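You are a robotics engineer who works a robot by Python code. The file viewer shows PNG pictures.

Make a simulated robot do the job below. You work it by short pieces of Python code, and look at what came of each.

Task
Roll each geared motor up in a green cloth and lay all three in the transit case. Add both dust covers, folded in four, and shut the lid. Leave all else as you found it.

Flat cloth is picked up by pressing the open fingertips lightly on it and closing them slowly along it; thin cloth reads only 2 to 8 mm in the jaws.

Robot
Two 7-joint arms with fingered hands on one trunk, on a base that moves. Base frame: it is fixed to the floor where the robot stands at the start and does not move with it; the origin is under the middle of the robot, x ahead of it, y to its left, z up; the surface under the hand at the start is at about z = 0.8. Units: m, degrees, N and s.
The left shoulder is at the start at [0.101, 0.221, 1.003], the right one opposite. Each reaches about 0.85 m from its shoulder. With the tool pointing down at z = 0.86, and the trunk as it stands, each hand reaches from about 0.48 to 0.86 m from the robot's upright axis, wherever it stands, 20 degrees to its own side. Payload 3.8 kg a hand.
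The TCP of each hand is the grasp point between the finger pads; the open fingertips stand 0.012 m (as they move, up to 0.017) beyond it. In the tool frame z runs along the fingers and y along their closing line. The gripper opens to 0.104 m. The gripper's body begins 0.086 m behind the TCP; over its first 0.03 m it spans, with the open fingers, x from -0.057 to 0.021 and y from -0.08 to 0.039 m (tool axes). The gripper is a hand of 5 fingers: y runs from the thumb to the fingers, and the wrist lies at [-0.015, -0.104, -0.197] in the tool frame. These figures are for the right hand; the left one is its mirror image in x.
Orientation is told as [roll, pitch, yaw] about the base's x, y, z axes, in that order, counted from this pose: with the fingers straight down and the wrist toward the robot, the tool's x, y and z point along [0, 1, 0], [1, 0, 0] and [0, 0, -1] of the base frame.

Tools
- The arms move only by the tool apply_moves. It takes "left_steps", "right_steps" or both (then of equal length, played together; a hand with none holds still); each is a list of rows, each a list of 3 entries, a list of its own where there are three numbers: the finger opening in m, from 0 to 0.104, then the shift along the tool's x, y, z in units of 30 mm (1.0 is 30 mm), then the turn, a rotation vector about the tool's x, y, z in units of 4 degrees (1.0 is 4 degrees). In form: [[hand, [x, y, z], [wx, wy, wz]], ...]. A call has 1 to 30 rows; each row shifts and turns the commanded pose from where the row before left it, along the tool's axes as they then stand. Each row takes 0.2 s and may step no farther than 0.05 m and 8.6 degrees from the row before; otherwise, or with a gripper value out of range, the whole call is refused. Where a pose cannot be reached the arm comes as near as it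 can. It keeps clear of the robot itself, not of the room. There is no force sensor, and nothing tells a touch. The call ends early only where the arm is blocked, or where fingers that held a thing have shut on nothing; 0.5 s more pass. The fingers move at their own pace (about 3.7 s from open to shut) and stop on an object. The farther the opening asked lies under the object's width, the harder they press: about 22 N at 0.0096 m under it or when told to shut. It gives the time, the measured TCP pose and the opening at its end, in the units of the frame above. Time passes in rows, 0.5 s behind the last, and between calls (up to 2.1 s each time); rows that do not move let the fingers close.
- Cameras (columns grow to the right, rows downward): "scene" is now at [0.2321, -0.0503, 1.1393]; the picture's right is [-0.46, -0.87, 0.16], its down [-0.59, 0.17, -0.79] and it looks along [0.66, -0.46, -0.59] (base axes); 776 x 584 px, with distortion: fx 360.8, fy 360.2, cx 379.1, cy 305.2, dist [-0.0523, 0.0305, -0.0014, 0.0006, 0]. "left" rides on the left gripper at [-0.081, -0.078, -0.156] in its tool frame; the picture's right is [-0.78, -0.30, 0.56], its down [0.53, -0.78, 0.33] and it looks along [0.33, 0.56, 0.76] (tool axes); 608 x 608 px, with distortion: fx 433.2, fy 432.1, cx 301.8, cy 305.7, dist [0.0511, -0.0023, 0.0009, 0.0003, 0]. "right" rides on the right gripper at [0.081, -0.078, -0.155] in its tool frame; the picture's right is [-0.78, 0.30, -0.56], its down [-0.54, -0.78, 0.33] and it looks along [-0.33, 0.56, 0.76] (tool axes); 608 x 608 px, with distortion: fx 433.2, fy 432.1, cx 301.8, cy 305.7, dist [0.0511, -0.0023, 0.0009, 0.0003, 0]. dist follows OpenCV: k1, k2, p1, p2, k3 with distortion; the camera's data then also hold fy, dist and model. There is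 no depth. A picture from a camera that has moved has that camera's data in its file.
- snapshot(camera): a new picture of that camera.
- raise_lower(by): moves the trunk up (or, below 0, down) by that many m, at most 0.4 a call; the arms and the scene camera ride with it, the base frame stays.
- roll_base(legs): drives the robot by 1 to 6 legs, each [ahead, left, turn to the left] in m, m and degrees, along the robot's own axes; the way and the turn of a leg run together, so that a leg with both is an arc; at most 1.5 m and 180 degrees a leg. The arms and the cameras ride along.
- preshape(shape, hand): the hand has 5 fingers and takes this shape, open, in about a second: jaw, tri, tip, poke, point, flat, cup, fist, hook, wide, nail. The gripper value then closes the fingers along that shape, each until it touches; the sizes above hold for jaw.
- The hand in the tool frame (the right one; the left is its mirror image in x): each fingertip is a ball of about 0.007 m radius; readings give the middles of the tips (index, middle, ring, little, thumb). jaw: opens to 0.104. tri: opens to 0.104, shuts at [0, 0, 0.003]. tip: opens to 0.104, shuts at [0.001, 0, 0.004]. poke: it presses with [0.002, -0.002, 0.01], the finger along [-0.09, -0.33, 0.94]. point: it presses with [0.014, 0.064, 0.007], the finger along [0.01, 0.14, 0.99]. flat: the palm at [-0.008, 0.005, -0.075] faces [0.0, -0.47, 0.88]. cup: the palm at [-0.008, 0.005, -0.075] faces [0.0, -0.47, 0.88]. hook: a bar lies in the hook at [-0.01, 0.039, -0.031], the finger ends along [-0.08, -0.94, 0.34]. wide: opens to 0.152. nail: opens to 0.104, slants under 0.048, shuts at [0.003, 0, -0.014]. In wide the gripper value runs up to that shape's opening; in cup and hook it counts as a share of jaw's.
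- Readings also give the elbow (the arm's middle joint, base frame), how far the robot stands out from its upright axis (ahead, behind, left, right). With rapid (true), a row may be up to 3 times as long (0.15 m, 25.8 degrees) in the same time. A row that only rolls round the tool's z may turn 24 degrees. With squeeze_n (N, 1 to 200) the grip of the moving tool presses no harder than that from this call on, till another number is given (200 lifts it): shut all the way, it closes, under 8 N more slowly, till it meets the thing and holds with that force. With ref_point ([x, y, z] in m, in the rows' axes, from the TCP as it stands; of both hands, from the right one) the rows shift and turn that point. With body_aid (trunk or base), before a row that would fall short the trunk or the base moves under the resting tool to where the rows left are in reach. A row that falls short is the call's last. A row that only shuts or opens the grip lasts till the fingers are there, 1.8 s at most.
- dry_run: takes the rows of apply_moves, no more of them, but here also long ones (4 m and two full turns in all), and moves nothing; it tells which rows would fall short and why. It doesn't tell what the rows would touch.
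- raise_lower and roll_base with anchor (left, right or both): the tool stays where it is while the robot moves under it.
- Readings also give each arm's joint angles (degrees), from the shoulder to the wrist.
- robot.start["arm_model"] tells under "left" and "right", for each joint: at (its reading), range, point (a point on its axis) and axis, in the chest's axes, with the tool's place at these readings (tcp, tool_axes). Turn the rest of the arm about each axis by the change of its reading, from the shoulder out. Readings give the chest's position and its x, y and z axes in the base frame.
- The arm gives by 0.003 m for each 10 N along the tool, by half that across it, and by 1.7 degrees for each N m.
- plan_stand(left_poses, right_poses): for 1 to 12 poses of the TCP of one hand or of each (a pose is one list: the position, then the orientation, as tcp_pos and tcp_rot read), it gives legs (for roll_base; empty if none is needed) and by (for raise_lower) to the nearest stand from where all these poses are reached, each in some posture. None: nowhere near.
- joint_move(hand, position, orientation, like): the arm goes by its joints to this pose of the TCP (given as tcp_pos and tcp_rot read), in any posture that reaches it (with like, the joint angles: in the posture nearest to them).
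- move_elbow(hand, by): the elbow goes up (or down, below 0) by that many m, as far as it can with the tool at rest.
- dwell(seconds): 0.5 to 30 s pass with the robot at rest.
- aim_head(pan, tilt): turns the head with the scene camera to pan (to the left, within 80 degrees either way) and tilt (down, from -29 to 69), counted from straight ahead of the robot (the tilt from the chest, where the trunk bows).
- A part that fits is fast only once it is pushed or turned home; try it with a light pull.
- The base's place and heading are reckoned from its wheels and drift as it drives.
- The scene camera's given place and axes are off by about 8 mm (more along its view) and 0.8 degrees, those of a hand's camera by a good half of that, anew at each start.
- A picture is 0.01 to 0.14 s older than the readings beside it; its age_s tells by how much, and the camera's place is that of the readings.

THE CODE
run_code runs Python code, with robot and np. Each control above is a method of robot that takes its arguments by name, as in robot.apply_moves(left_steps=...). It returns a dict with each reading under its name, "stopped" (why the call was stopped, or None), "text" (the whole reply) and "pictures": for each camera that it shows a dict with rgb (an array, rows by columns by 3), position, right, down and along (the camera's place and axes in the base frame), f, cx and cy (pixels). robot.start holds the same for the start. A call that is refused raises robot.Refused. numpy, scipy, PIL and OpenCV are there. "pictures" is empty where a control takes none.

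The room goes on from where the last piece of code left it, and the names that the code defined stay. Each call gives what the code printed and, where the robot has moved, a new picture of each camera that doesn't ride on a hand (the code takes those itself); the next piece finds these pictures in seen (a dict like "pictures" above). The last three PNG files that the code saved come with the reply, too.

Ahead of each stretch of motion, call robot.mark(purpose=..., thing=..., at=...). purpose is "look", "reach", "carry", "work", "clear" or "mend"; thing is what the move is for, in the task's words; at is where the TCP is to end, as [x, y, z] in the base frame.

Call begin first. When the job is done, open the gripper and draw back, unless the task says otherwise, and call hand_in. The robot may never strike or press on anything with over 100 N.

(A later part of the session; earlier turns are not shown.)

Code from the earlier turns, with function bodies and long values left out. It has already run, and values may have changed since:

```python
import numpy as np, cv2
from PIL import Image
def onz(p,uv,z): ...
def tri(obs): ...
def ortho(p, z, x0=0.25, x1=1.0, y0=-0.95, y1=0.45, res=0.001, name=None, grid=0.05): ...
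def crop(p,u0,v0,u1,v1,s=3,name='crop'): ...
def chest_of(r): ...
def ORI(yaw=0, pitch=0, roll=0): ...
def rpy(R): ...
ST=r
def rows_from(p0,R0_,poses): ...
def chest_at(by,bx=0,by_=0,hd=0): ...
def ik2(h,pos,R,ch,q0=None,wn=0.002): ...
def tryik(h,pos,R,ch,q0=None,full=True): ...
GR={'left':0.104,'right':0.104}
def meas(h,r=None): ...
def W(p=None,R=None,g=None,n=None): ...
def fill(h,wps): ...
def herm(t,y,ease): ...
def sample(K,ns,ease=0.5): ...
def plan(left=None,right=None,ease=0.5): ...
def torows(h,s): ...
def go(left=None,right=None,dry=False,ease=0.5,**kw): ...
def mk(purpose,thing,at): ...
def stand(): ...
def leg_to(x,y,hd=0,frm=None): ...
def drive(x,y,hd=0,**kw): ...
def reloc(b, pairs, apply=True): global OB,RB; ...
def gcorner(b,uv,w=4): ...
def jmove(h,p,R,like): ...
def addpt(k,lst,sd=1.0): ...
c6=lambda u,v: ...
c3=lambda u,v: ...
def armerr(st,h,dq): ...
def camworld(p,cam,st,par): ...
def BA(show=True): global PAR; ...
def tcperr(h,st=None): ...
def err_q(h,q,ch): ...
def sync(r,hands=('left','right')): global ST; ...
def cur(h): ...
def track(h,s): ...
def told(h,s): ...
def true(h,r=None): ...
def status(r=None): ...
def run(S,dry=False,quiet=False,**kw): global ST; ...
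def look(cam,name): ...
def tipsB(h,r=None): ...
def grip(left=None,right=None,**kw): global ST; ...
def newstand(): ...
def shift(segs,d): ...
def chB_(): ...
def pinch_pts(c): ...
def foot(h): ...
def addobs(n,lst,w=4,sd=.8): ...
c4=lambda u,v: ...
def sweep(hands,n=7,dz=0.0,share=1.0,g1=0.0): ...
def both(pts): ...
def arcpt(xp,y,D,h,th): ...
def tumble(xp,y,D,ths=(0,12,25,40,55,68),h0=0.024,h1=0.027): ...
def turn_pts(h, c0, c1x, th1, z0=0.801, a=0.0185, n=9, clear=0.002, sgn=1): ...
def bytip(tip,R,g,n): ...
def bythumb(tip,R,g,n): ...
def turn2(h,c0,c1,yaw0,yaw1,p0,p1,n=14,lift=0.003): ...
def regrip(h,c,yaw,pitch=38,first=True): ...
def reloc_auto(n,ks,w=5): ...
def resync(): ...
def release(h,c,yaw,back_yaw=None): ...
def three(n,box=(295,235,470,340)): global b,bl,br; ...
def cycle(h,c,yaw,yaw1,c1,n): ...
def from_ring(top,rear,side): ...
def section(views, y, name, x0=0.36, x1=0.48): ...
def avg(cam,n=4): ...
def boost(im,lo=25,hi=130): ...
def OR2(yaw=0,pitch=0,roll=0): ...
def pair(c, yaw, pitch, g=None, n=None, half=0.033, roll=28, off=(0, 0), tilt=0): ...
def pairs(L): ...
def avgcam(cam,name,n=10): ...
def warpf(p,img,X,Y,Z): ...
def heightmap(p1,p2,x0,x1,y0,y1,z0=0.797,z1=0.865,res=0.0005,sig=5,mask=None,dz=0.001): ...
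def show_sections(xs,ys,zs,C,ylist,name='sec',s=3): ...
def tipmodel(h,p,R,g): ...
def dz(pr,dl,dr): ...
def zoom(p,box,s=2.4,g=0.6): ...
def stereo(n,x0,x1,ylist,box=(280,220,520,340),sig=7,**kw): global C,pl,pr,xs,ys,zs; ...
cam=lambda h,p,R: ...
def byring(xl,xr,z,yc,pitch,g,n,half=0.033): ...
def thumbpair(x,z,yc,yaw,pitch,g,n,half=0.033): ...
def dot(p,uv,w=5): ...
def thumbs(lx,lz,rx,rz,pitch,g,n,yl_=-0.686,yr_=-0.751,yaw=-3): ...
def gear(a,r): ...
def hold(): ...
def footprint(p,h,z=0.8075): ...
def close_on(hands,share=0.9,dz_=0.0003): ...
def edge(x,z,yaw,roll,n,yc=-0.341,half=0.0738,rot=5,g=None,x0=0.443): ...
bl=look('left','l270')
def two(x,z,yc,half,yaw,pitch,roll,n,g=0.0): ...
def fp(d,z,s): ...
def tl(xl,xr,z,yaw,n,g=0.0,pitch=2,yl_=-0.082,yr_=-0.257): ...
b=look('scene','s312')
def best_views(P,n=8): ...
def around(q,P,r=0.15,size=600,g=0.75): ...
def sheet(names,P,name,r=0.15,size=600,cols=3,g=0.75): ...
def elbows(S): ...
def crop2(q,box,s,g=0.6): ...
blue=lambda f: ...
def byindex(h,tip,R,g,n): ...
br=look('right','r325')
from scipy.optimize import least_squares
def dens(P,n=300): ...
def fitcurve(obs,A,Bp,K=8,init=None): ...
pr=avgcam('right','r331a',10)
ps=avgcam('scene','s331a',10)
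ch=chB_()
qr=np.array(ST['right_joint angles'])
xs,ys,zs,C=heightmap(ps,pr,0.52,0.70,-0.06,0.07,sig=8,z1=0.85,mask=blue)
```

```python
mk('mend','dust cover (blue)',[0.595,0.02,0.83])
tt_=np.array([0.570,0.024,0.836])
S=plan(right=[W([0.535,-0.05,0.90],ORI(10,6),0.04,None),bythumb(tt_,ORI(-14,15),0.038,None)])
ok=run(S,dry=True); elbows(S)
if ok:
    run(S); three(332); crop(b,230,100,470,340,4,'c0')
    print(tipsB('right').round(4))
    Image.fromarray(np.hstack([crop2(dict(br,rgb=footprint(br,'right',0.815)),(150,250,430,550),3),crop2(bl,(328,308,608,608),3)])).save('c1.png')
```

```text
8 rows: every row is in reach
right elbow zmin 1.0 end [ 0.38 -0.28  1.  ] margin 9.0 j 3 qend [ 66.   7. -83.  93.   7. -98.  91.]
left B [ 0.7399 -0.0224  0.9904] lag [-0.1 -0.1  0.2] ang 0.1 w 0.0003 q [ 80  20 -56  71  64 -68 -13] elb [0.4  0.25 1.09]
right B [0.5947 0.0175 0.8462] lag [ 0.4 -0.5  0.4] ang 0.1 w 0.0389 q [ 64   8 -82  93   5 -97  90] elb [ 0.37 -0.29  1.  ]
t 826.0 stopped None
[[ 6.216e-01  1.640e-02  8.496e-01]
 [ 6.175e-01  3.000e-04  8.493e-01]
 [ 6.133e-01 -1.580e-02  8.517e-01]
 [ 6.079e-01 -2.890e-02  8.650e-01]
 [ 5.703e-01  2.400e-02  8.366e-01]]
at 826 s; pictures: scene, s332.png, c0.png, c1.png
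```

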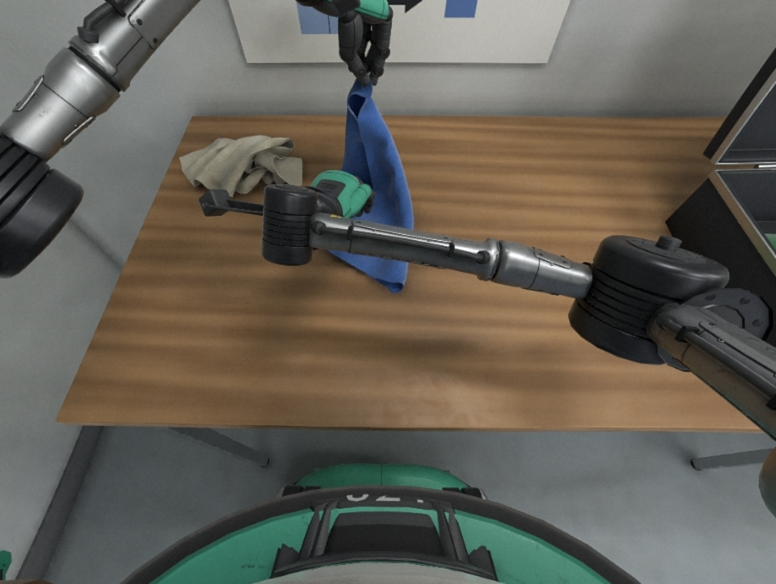

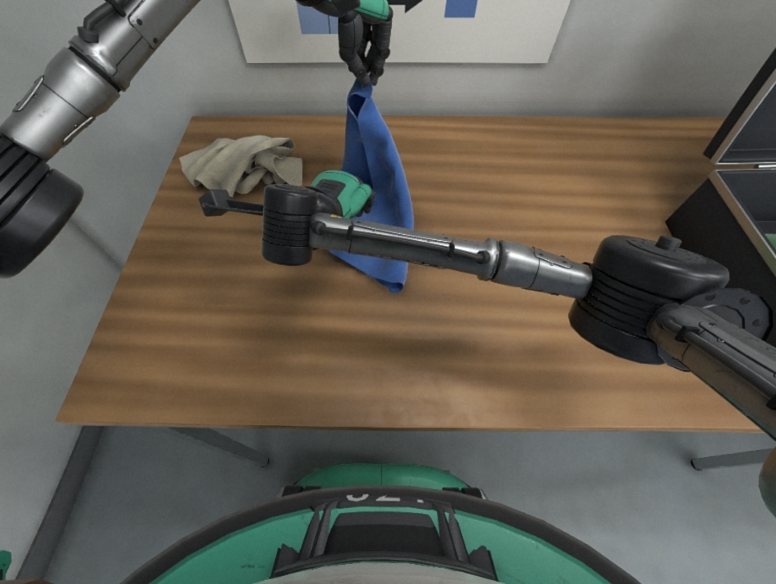

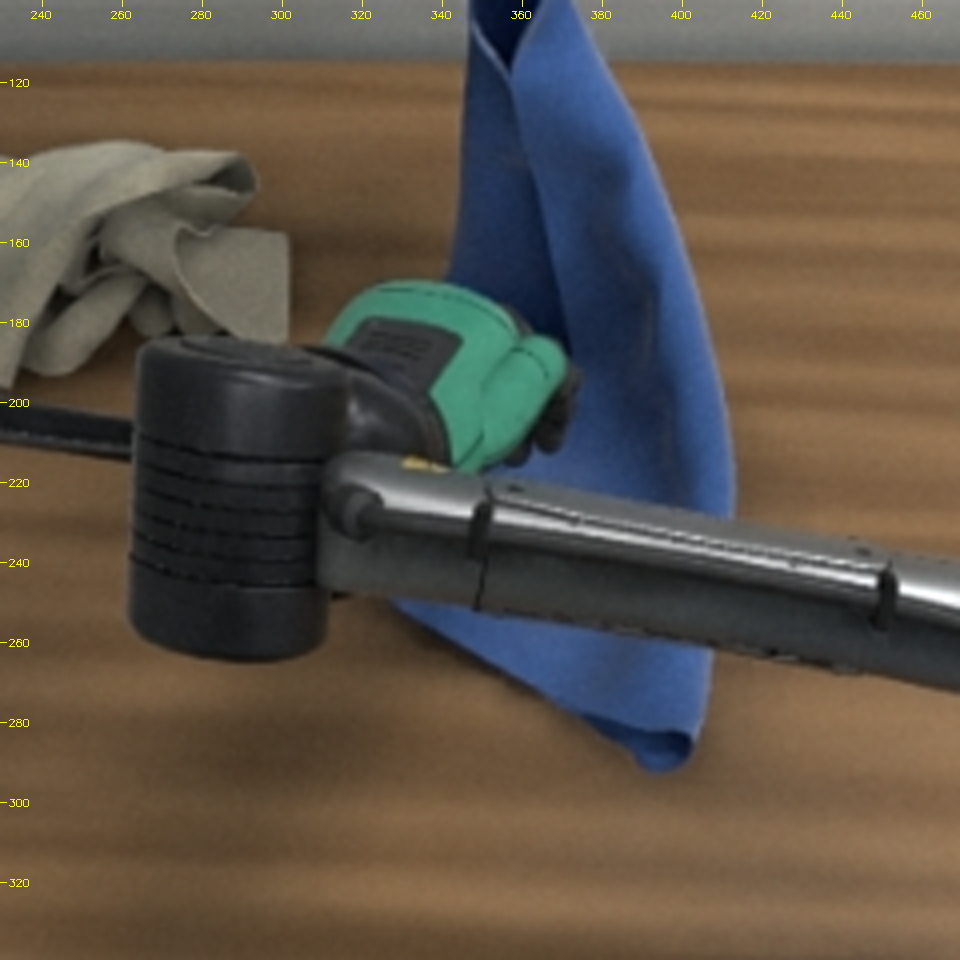

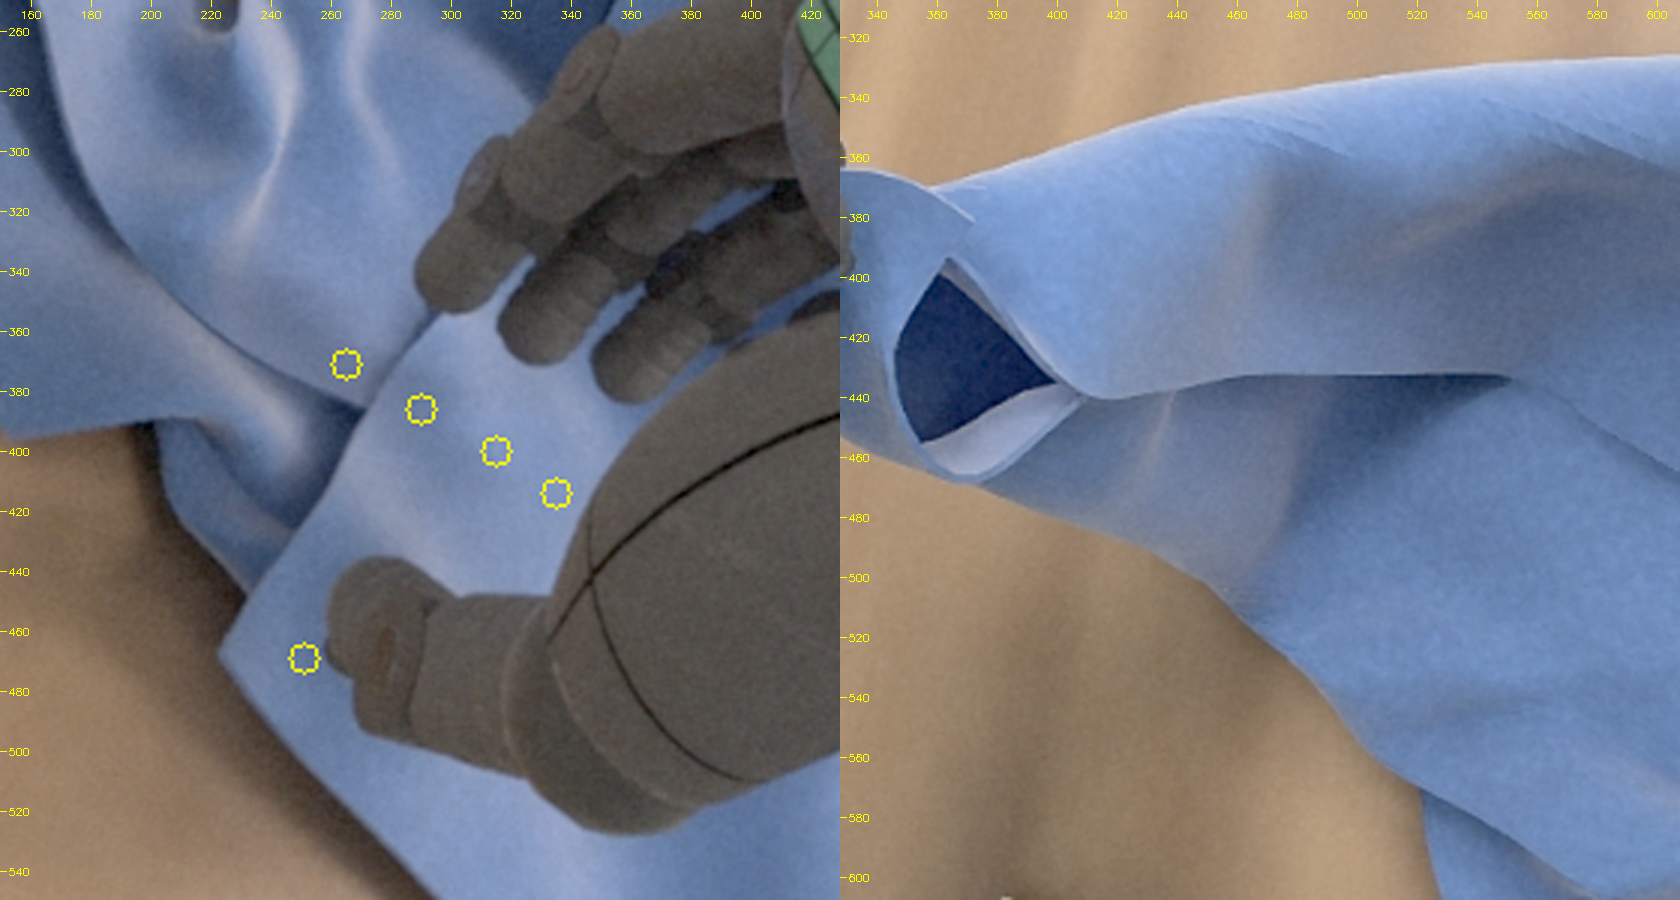

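```python
print(tri([(br,(222,468)),(pr,(162,166))]))
print(tri([(br,(206,415)),(pr,(182,165))]))
for z in (0.803,0.81): print(onz(br,[(206,415),(232,448)],z).round(4))
# side edge heights
def edge_tri(q1,uv1,q2,poly2):
    D=dens(poly2,200); best=min(((np.abs(np.array(tri([(q1,uv1),(q2,d)])[1])).sum(),i) for i,d in enumerate(D)))
    return tri([(q1,uv1),(q2,D[best[1]])])[0],round(best[0],1)
for uv in [(240,492),(262,516),(295,549)]: print(edge_tri(br,uv,pr,[(162,166),(160,200),(159,240),(158,280)]))
for uv in [(245,430),(271,388),(295,355)]: print(edge_tri(br,uv,pr,[(162,166),(182,171),(205,178),(228,188),(260,197)]))
```

```text
(array([0.5688, 0.0383, 0.8161]), [array([ 0.3, -0.7]), array([-0.4,  0.1])])
(array([0.5957, 0.0418, 0.8032]), [array([-0.7,  1.4]), array([ 0.8, -0.3])])
[[0.5966 0.0415 0.803 ]
 [0.5836 0.0271 0.803 ]]
[[0.5928 0.0447 0.81  ]
 [0.5803 0.0309 0.81  ]]
(array([0.5623, 0.0264, 0.8104]), np.float64(0.1))
(array([0.5546, 0.0144, 0.8087]), np.float64(0.1))
(array([ 0.5436, -0.0027,  0.8079]), np.float64(0.0))
(array([0.5868, 0.0281, 0.8161]), np.float64(0.4))
(array([0.6154, 0.0103, 0.8111]), np.float64(0.1))
(array([ 0.6423, -0.0074,  0.8105]), np.float64(0.3))
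at 826 s; pictures: none, as the robot has not moved
```

```python
mk('mend','dust cover (blue)',[0.527,0.04,0.817])
pl0,Rl0=cur('left')
L=[(W(pl0,Rl0,0.0,3),bythumb([0.5712,0.0255,0.8072],ORI(-14,20),0.038,3)),
   (W(pl0,Rl0,0.0,1),bythumb([0.5712,0.0255,0.8070],ORI(-14,20),0.038,1)),
   (W(pl0+[-0.03,0.01,-0.004],Rl0,0.0,4),bythumb([0.538,0.038,0.8070],ORI(-13,16),0.038,4)),
   (W(pl0+[-0.06,0.02,-0.008],ORI(-53,3,6),0.0,4),bythumb([0.503,0.043,0.8070],ORI(-12,11),0.038,4))]
S=plan(**pairs(L)); ok=run(S,dry=True); elbows(S)
if ok:
    run(S); three(333); crop(b,230,100,470,340,4,'c0')
    print(tipsB('right').round(4))
    Image.fromarray(np.hstack([crop2(dict(br,rgb=footprint(br,'right',0.803)),(100,200,430,550),3)])).save('c1.png')
```

```text
12 rows: every row is in reach
left elbow zmin 1.07 end [0.37 0.29 1.07] margin 43.0 j 1 qend [ 75.  30. -55.  88.  67. -71.  -8.]
right elbow zmin 0.97 end [ 0.36 -0.28  0.97] margin 13.0 j 5 qend [  59.    6.  -84.   98.    3. -102.   92.]
left B [ 0.6802 -0.0016  0.9823] lag [0.1 0.4 0.3] ang 0.1 w 0.0003 q [ 74  30 -53  87  67 -72  -9] elb [0.37 0.29 1.07]
right B [0.5283 0.0389 0.8181] lag [0.5 1.1 3.1] ang 0.3 w 0.0386 q [  60    6  -85   98    4 -101   94] elb [ 0.36 -0.28  0.97]
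t 829.0 stopped None
[[ 0.5554  0.0386  0.8196]
 [ 0.5518  0.0224  0.8192]
 [ 0.5483  0.0062  0.8215]
 [ 0.5443 -0.0075  0.8348]
 [ 0.5031  0.0448  0.8102]]
at 829 s; pictures: scene, s333.png, c0.png, c1.png
```

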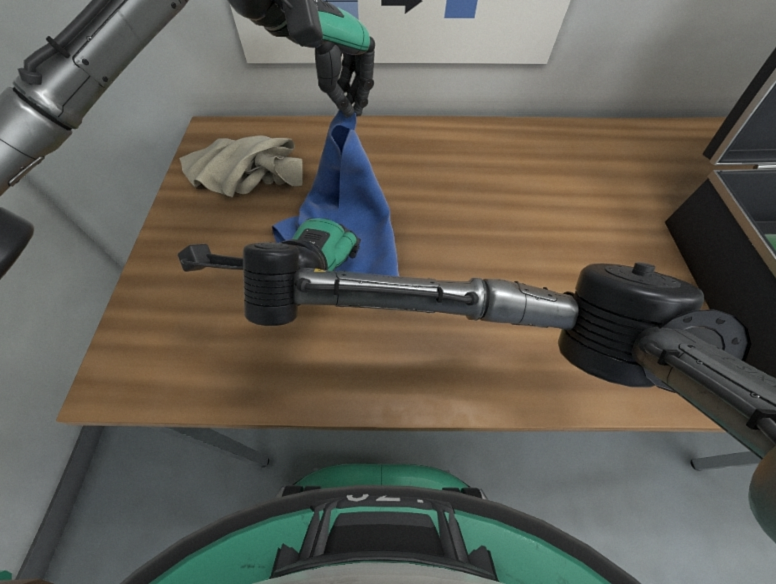

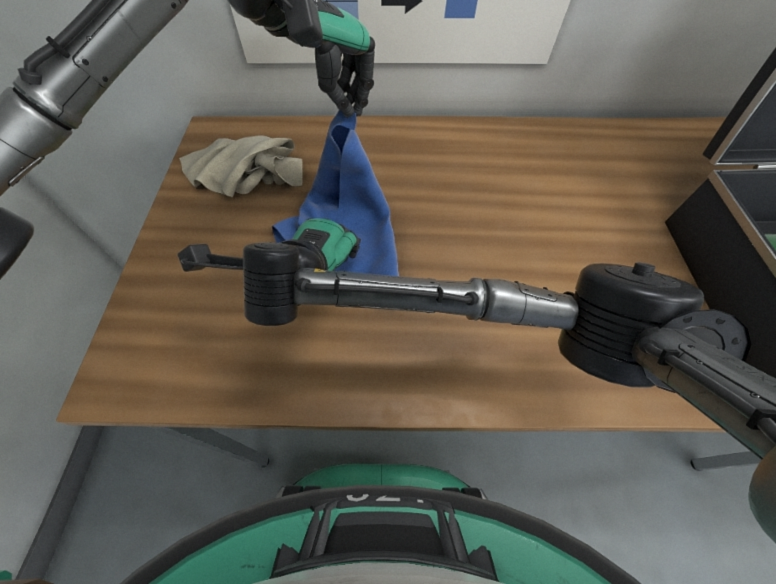

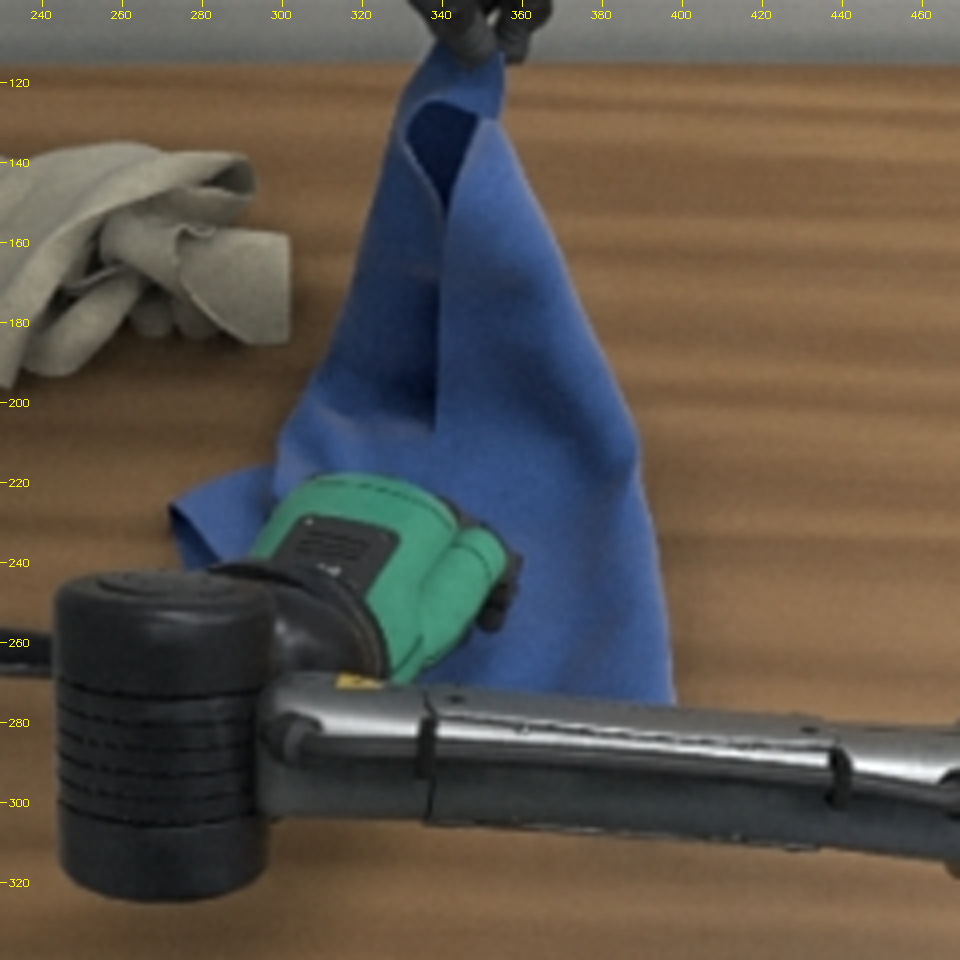

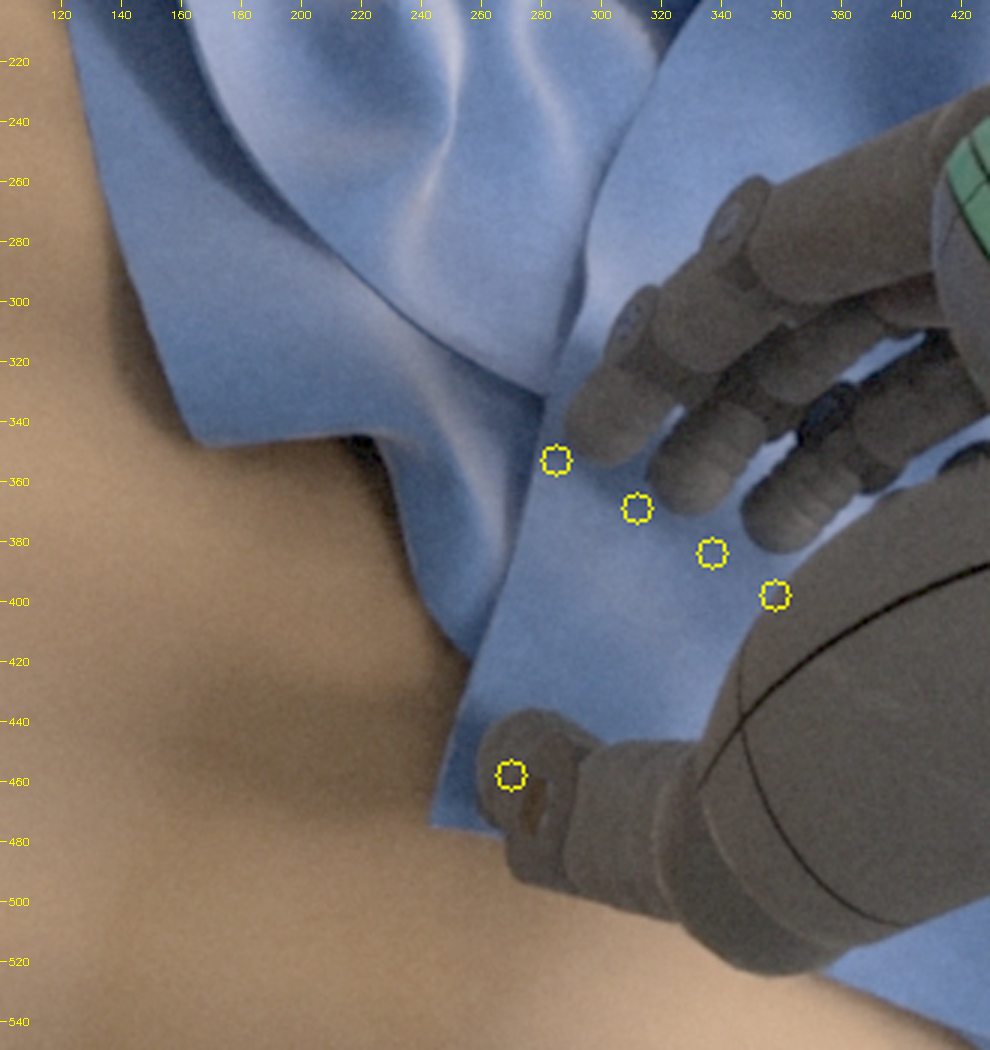

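```python
pr=avgcam('right','r334a',6)
im=ortho(pr,0.808,0.44,0.64,-0.06,0.13,0.00025,grid=0.02)
def mark_pts(im,P,x1,y1,res,col=(255,0,0)):
    for p in P: cv2.circle(im,(int((y1-p[1])/res),int((x1-p[0])/res)),int(0.007/res),col,1)
    return im
th=tipmodel('right',*cur('right'),0.038)[4]; print(th)
for yaw,rol,g in [(14,-12,0.034)]:
    R=ORI(yaw,4,rol); w=bythumb(th,R,g,1); T=tipmodel('right',w['p'],R,g); print(T.round(4)); mark_pts(im,T,0.64,0.13,0.00025)
Image.fromarray(im).save('c0.png')
for x in (0.50,0.48,0.46): print(tryik('right',[x+0.04,0.05,0.812],ORI(14,3,-12),chB_(),np.array(ST['right_joint angles'])),tryik('right',[x+0.025,0.04,0.812],ORI(-5,3,0),chB_(),np.array(ST['right_joint angles'])))
```

```text
[0.50271195 0.04306123 0.80694276]
[[0.5482 0.061  0.808 ]
 [0.5522 0.0448 0.8116]
 [0.5558 0.0294 0.819 ]
 [0.5598 0.0179 0.834 ]
 [0.5024 0.043  0.8069]]
OK  m 28 q[ 74   7 -93  95  25 -87  74] elb[ 0.39 -0.28  1.04] OK  m 24 q[ 76   9 -96  99  28 -91  99] elb[ 0.4  -0.29  1.04]
OK  m 26 q[ 75   7 -96  98  25 -89  77] elb[ 0.4  -0.28  1.04] OK  m 20 q[ 71   9 -93 103  24 -95  98] elb[ 0.39 -0.29  1.02]
OK  m 24 q[ 77   7 -98 101  27 -91  81] elb[ 0.4  -0.28  1.05] OK  m 21 q[  79    8 -101  106   30  -94  107] elb[ 0.4  -0.29  1.06]
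at 829 s; pictures: r334a.png, c0.png
```

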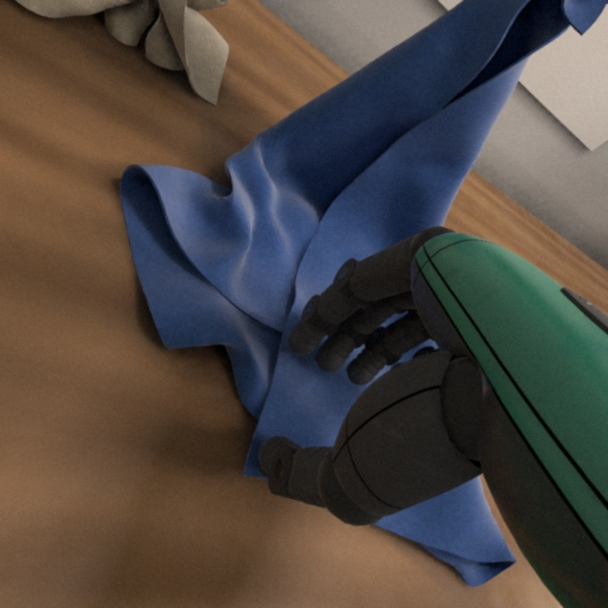

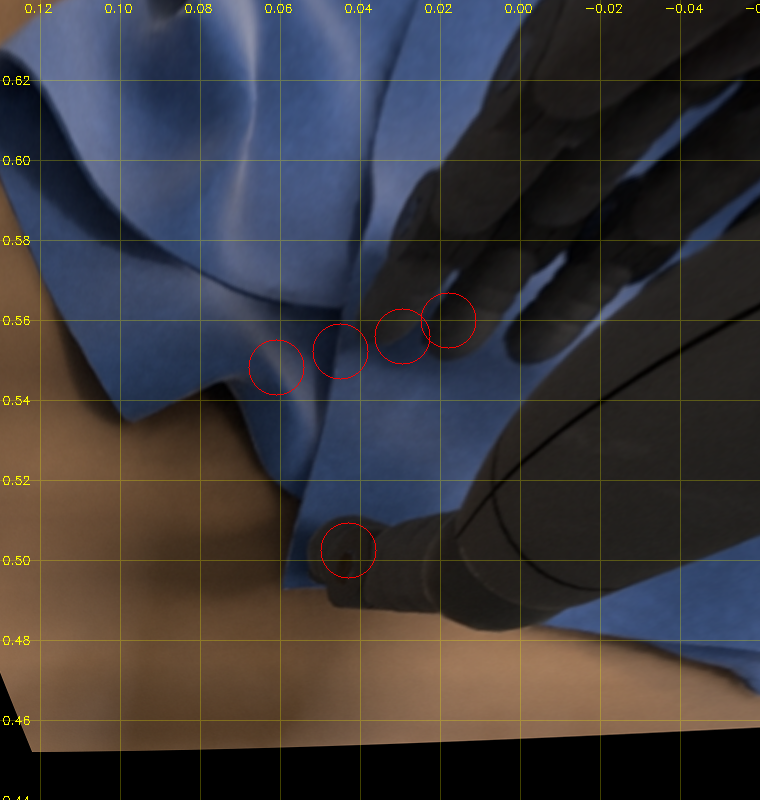

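```python
def by2(h,thumb,index,roll,n):
    thumb=np.array(thumb,float); index=np.array(index,float); d=index-thumb
    def f(x): T=tipmodel(h,np.zeros(3),ORI(x[0],x[1],roll),x[2]/1000); return (T[0]-T[4]-d)*1000
    s=least_squares(f,[np.degrees(np.arctan2(d[1],d[0])),0,np.linalg.norm(d)*1000-14]); R=ORI(s.x[0],s.x[1],roll); g=s.x[2]/1000
    p=thumb-tipmodel(h,np.zeros(3),R,g)[4]; w=W(p,R,g,n); w['ypg']=s.x.round(1); return w
pl0,Rl0=cur('left'); th=np.array([0.5027,0.0431,0.8074])
Rw=[by2('right',th,[0.551,0.066,0.823],-12,5),by2('right',th,[0.551,0.068,0.8085],-15,3),
    by2('right',[0.481,0.047,0.8076],[0.551,0.068,0.8083],-15,5),by2('right',[0.459,0.050,0.8076],[0.551,0.068,0.8083],-15,5),by2('right',[0.459,0.050,0.8076],[0.551,0.068,0.8083],-15,1)]
print([w['ypg'] for w in Rw])
Lw=[W(pl0,Rl0,0.0,5),W(pl0,Rl0,0.0,3),W(pl0+[-0.012,0.003,-0.003],Rl0,0.0,5),W(pl0+[-0.025,0.006,-0.006],Rl0,0.0,5),W(pl0+[-0.025,0.006,-0.006],Rl0,0.0,1)]
S=plan(left=Lw,right=Rw); ok=run(S,dry=True); elbows(S)
if ok:
    mk('mend','dust cover (blue)',Rw[-1]['p']); run(S); three(335); print(tipsB('right').round(4))
    Image.fromarray(np.hstack([br['rgb'],ortho(br,0.805,0.42,0.663,-0.06,0.14,0.0004,grid=0.02)[:608]])).save('c1.png')
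```

```text
[array([15.2, 19.2, 40.6]), array([20.4,  4. , 39.2]), array([11.7,  2.6, 58. ]), array([ 7.2,  2. , 78.7]), array([ 7.2,  2. , 78.7])]
19 rows: every row is in reach
left elbow zmin 1.06 end [0.36 0.31 1.06] margin 44.0 j 5 qend [ 72.  34. -55.  95.  67. -71.  -5.]
right elbow zmin 0.98 end [ 0.38 -0.25  1.01] margin 15.0 j 5 qend [  67.    1.  -90.   94.   19. -100.   76.]
left B [0.6553 0.0043 0.9754] lag [ 0.2  0.4 -0.7] ang 0.1 w 0.0003 q [ 72  34 -53  95  67 -72  -6] elb [0.36 0.31 1.06]
right B [0.5054 0.058  0.8136] lag [-0.3  0.9  1.4] ang 0.1 w 0.0733 q [  66    2  -89   94   18 -100   74] elb [ 0.38 -0.25  1.  ]
t 834.2 stopped None
[[0.548  0.0679 0.8101]
 [0.5488 0.0514 0.8143]
 [0.5451 0.0369 0.8215]
 [0.5486 0.0264 0.8375]
 [0.4609 0.0508 0.8084]]
at 834 s; pictures: scene, s335.png, c0.png, c1.png
```

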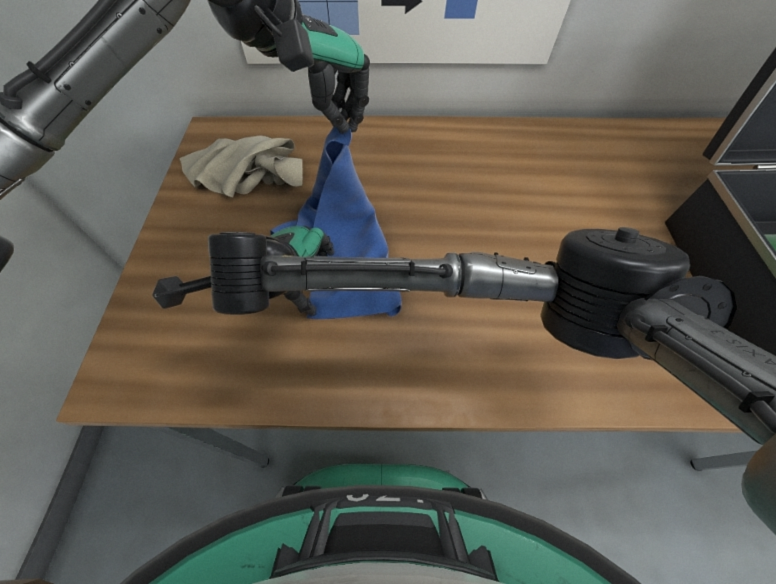

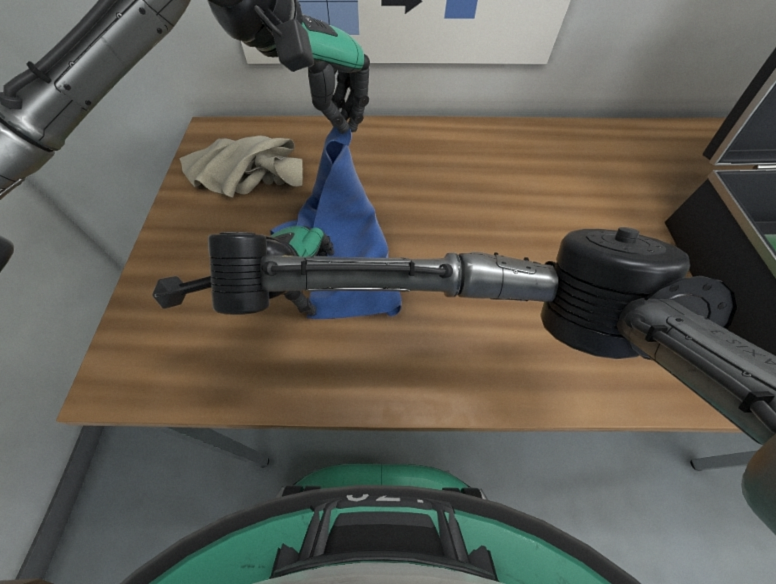

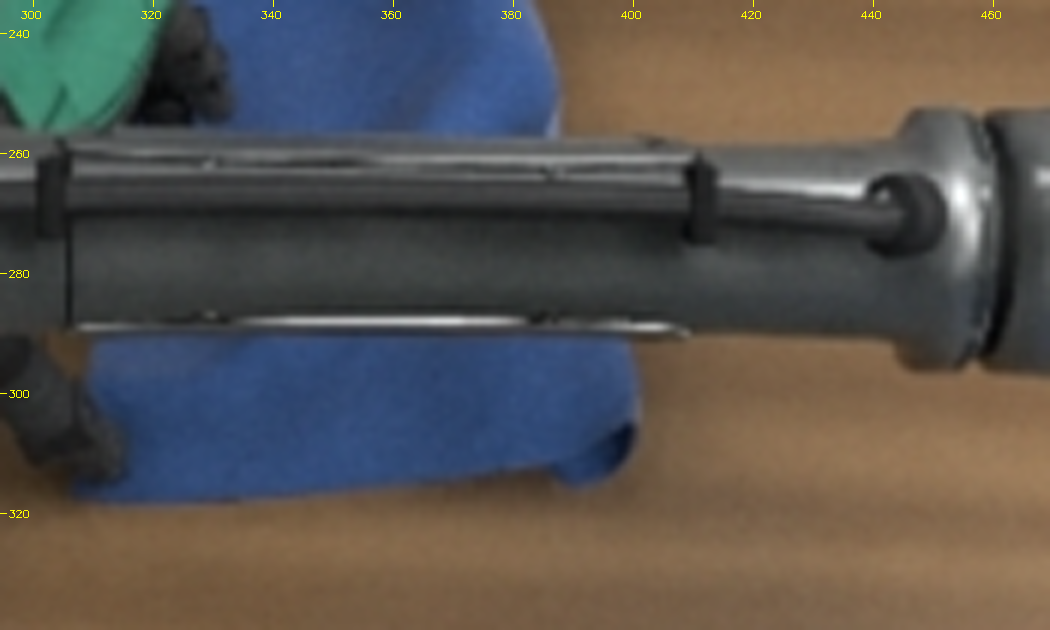

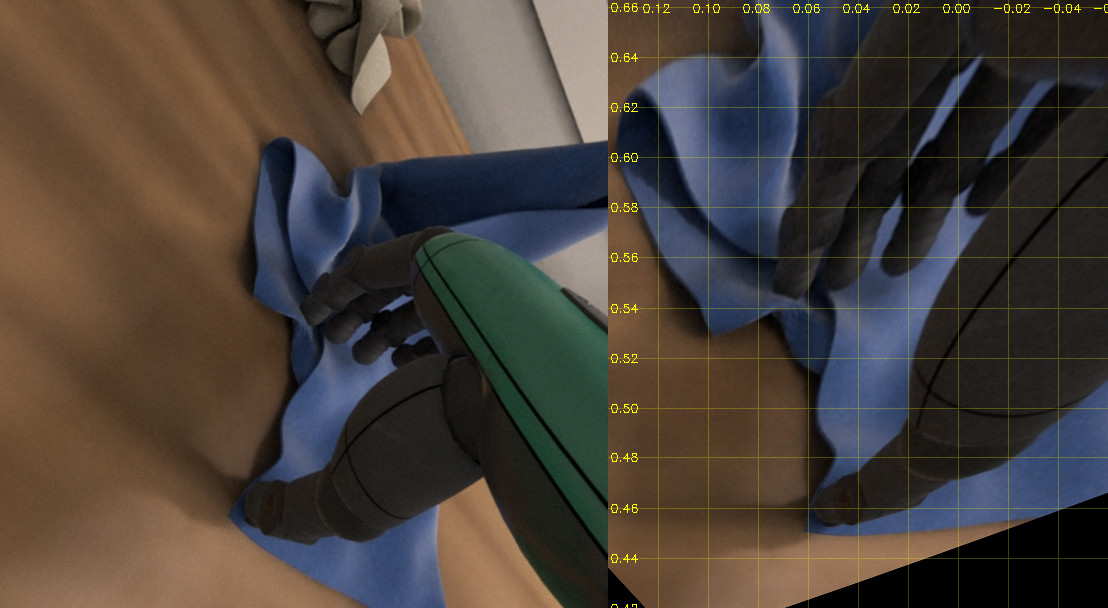

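```python
th=np.array([0.4597,0.0498,0.8072])
Rw=[by2('right',th,[0.548,0.065,0.826],-12,2),by2('right',th,[0.510,0.048,0.824],-5,8),by2('right',th+[0,0,-0.0004],[0.5095,0.0465,0.8076],-3,3)]
print([w['ypg'] for w in Rw])
S=plan(right=Rw); ok=run(S,dry=True); elbows(S)
if ok:
    mk('mend','dust cover (blue)',Rw[-1]['p']); run(S); three(336); print(tipsB('right').round(4))
    Image.fromarray(np.hstack([crop2(dict(br,rgb=footprint(br,'right',0.803)),(180,260,430,540),3)])).save('c1.png')
```

```text
[array([ 3.3, 13.6, 76.5]), array([-10.6,  20.3,  37.9]), array([-10.8,   2.4,  34.7])]
13 rows: every row is in reach
right elbow zmin 0.97 end [ 0.36 -0.27  0.97] margin 3.0 j 5 qend [  59.    4.  -84.  100.   12. -107.   92.]
left B [0.6553 0.0043 0.9752] lag [ 0.2  0.4 -0.9] ang 0.1 w 0.0003 q [ 72  34 -53  95  67 -72  -6] elb [0.36 0.31 1.06]
right B [0.4846 0.0455 0.8136] lag [0.3 0.1 2.7] ang 0.4 w 0.0347 q [  59    5  -84  101   13 -106   92] elb [ 0.36 -0.27  0.97]
t 837.3 stopped None
[[ 5.104e-01  4.630e-02  8.106e-01]
 [ 5.062e-01  3.030e-02  8.107e-01]
 [ 5.042e-01  1.470e-02  8.155e-01]
 [ 5.031e-01 -1.000e-04  8.293e-01]
 [ 4.615e-01  4.980e-02  8.093e-01]]
at 837 s; pictures: scene, s336.png, c0.png, c1.png
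```

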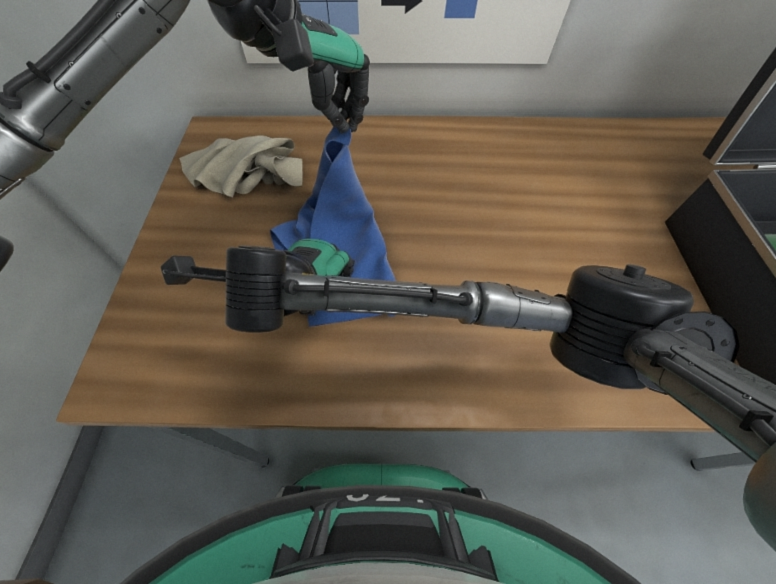

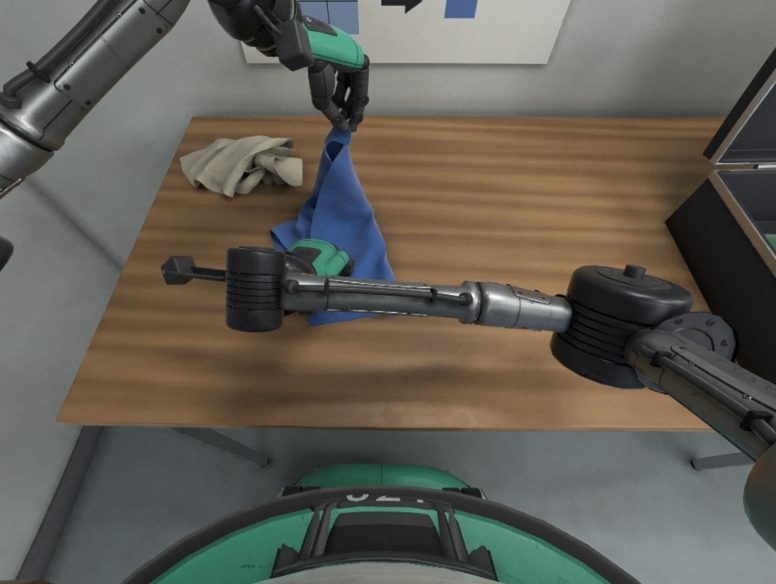

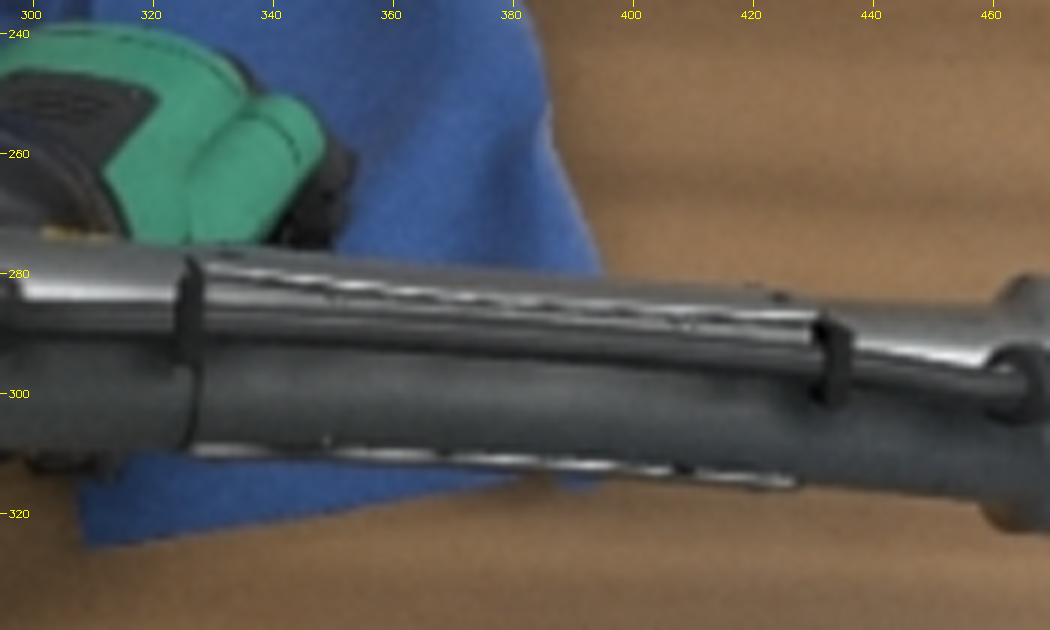

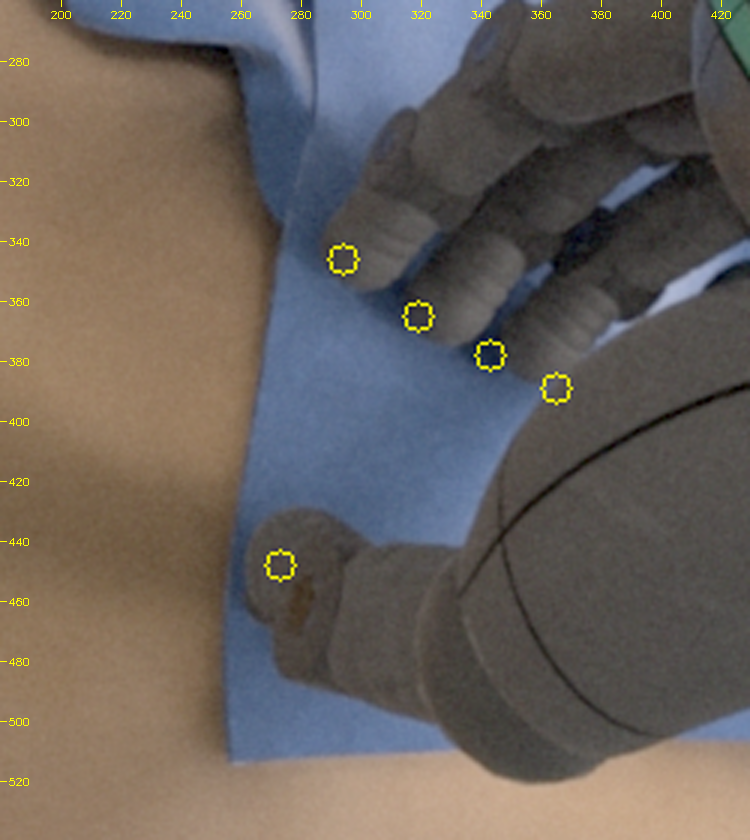

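```python
T=tipmodel('right',*cur('right'),GR['right'])
w=by2('right',T[4]+[0,-0.001,-0.0005],T[0]+[0,0,0.0008],-3,1); print(w['ypg'])
mk('work','dust cover (blue)',[0.50,0.043,0.812])
go(right=[w],quiet=True)
try: close_on(['right'],share=0.95,dz_=0.0006)
except RuntimeError as e: print(e)
three(337); Image.fromarray(np.hstack([crop2(br,(150,240,430,540),3)])).save('c1.png')
```

```text
[-9.7  4.  34.7]
left B [0.6552 0.0044 0.9752] lag [ 0.1  0.5 -0.9] ang 0.1 w 0.0003 q [ 72  34 -53  95  67 -72  -6] elb [0.36 0.31 1.06]
right B [0.4936 0.0441 0.8131] lag [0.2 0.6 1.6] ang 0.2 w 0.0 q [  60    6  -85  100   12 -104   91] elb [ 0.36 -0.27  0.98]
t 841.8 stopped None
right [[0.0067, 0.0052, 0.0048], [-0.0115, 0.0, 0.0044], [0.0, -0.0019, 0.0045]]
at 842 s; pictures: scene, s337.png, c0.png, c1.png
```

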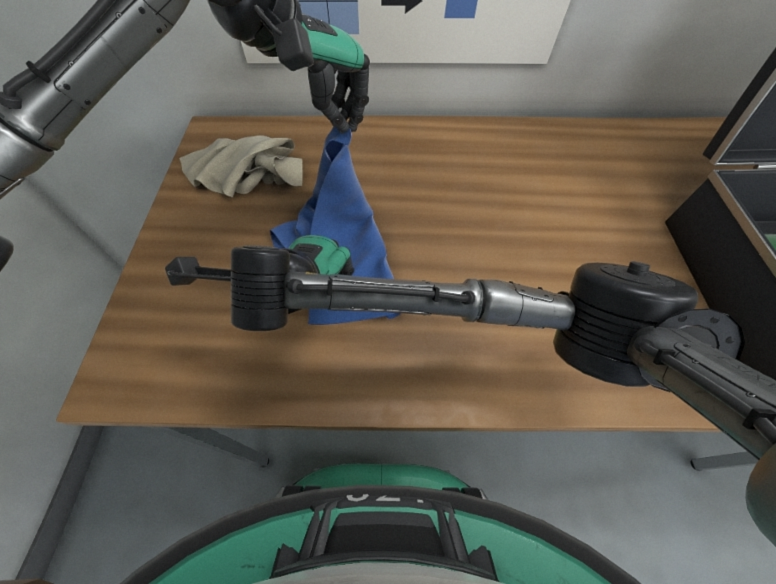

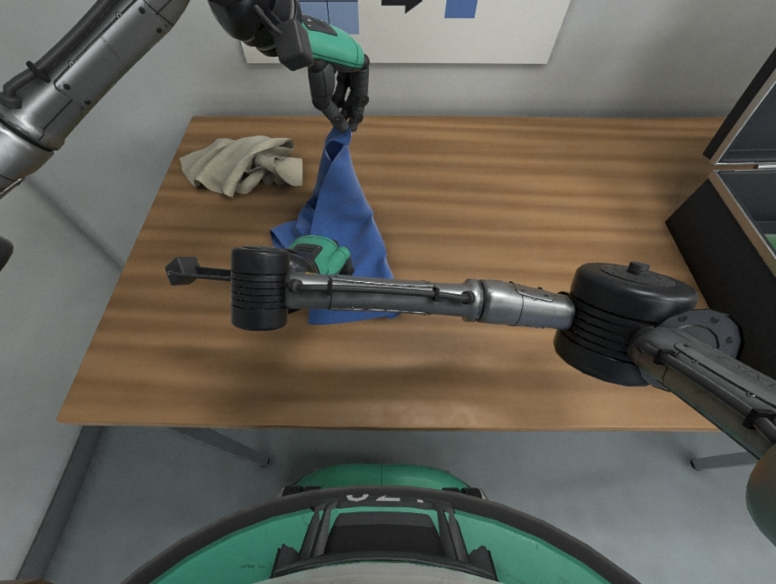

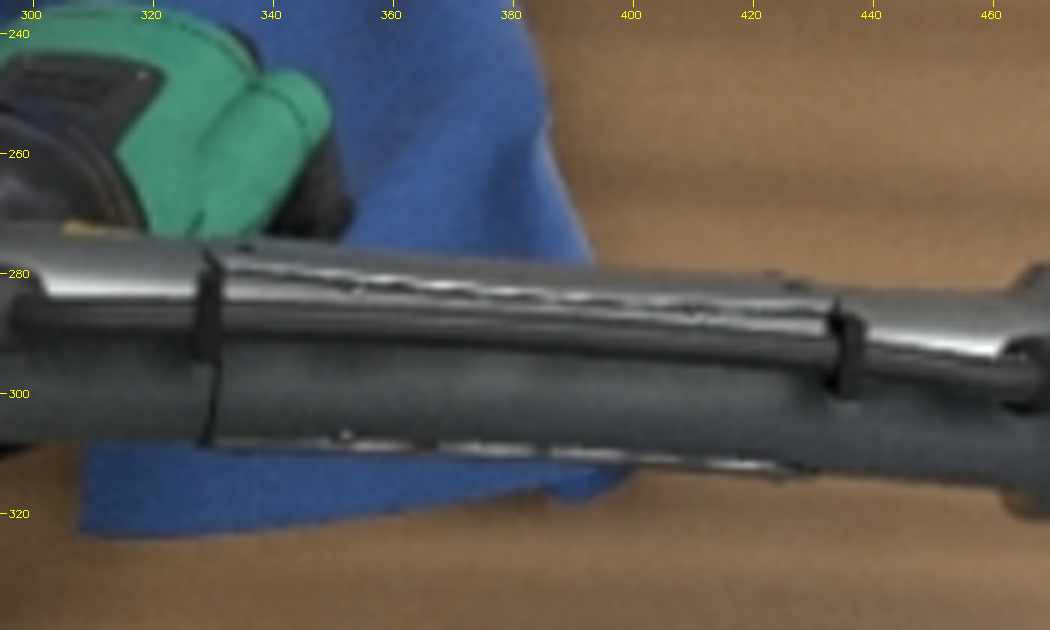

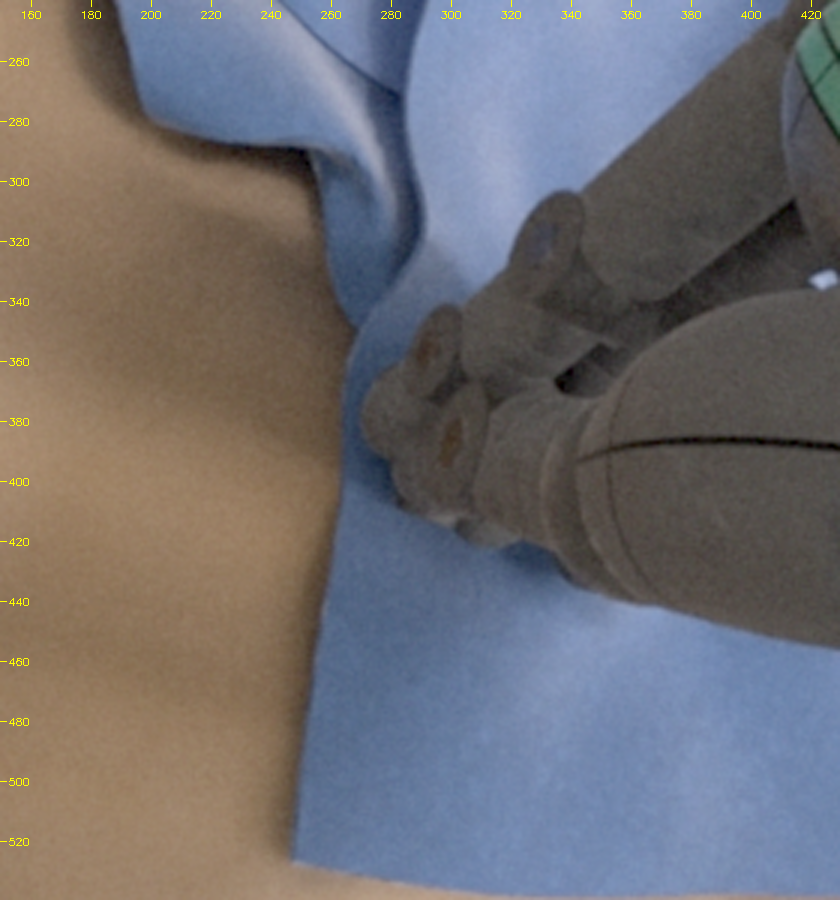

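```python
E=onz(br,[(247,526),(330,536),(262,410)],0.803); print(E.round(4))
e1=(E[2]-E[0]); e1/=np.linalg.norm(e1); e2=(E[1]-E[0]); e2/=np.linalg.norm(e2)
th=E[0]+0.008*e1+0.013*e2; th[2]=0.8078; ix=th+0.069*e1-0.005*e2; ix[2]=0.8090; print(th,ix)
p0,R0=cur('right')
Rw=[W(p0+[-0.003,0,0.009],R0,0.006,2),by2('right',th+[0,0,0.012],ix+[0,0,0.012],-3,9),by2('right',th+[0,0,0.011],ix+[0,0,0.011],-3,1),by2('right',th,ix,-3,3)]
print([w.get('ypg') for w in Rw])
S=plan(right=Rw); ok=run(S,dry=True); elbows(S)
if ok:
    mk('mend','dust cover (blue)',Rw[-1]['p']); run(S); three(338); print(tipsB('right').round(4))
    Image.fromarray(np.hstack([crop2(dict(br,rgb=footprint(br,'right',0.803)),(180,240,430,540),3)])).save('c1.png')
```

```text
[[0.4405 0.0546 0.803 ]
 [0.4431 0.015  0.803 ]
 [0.4837 0.0565 0.803 ]]
[0.44935114 0.04195409 0.8078    ] [0.51794326 0.05011998 0.809     ]
[None, array([ 1.7,  2.1, 54. ]), array([ 1.7,  2.1, 54. ]), array([ 1.7,  2.1, 54. ])]
15 rows: every row is in reach
right elbow zmin 0.98 end [ 0.37 -0.29  0.99] margin 9.0 j 5 qend [ 64.  10. -88. 105.  18. -98.  87.]
left B [0.6553 0.0044 0.9752] lag [ 0.2  0.5 -0.9] ang 0.1 w 0.0003 q [ 72  34 -53  95  67 -72  -6] elb [0.36 0.31 1.06]
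right B [0.4838 0.0438 0.8132] lag [-0.6  0.5  0.9] ang 0.2 w 0.0535 q [ 61  10 -86 105  15 -98  84] elb [ 0.36 -0.3   0.98]
t 845.6 stopped None
[[0.5185 0.0508 0.8097]
 [0.5179 0.0332 0.8126]
 [0.5195 0.0166 0.8161]
 [0.5216 0.0034 0.829 ]
 [0.4488 0.0421 0.8091]]
at 846 s; pictures: scene, s338.png, c0.png, c1.png
```

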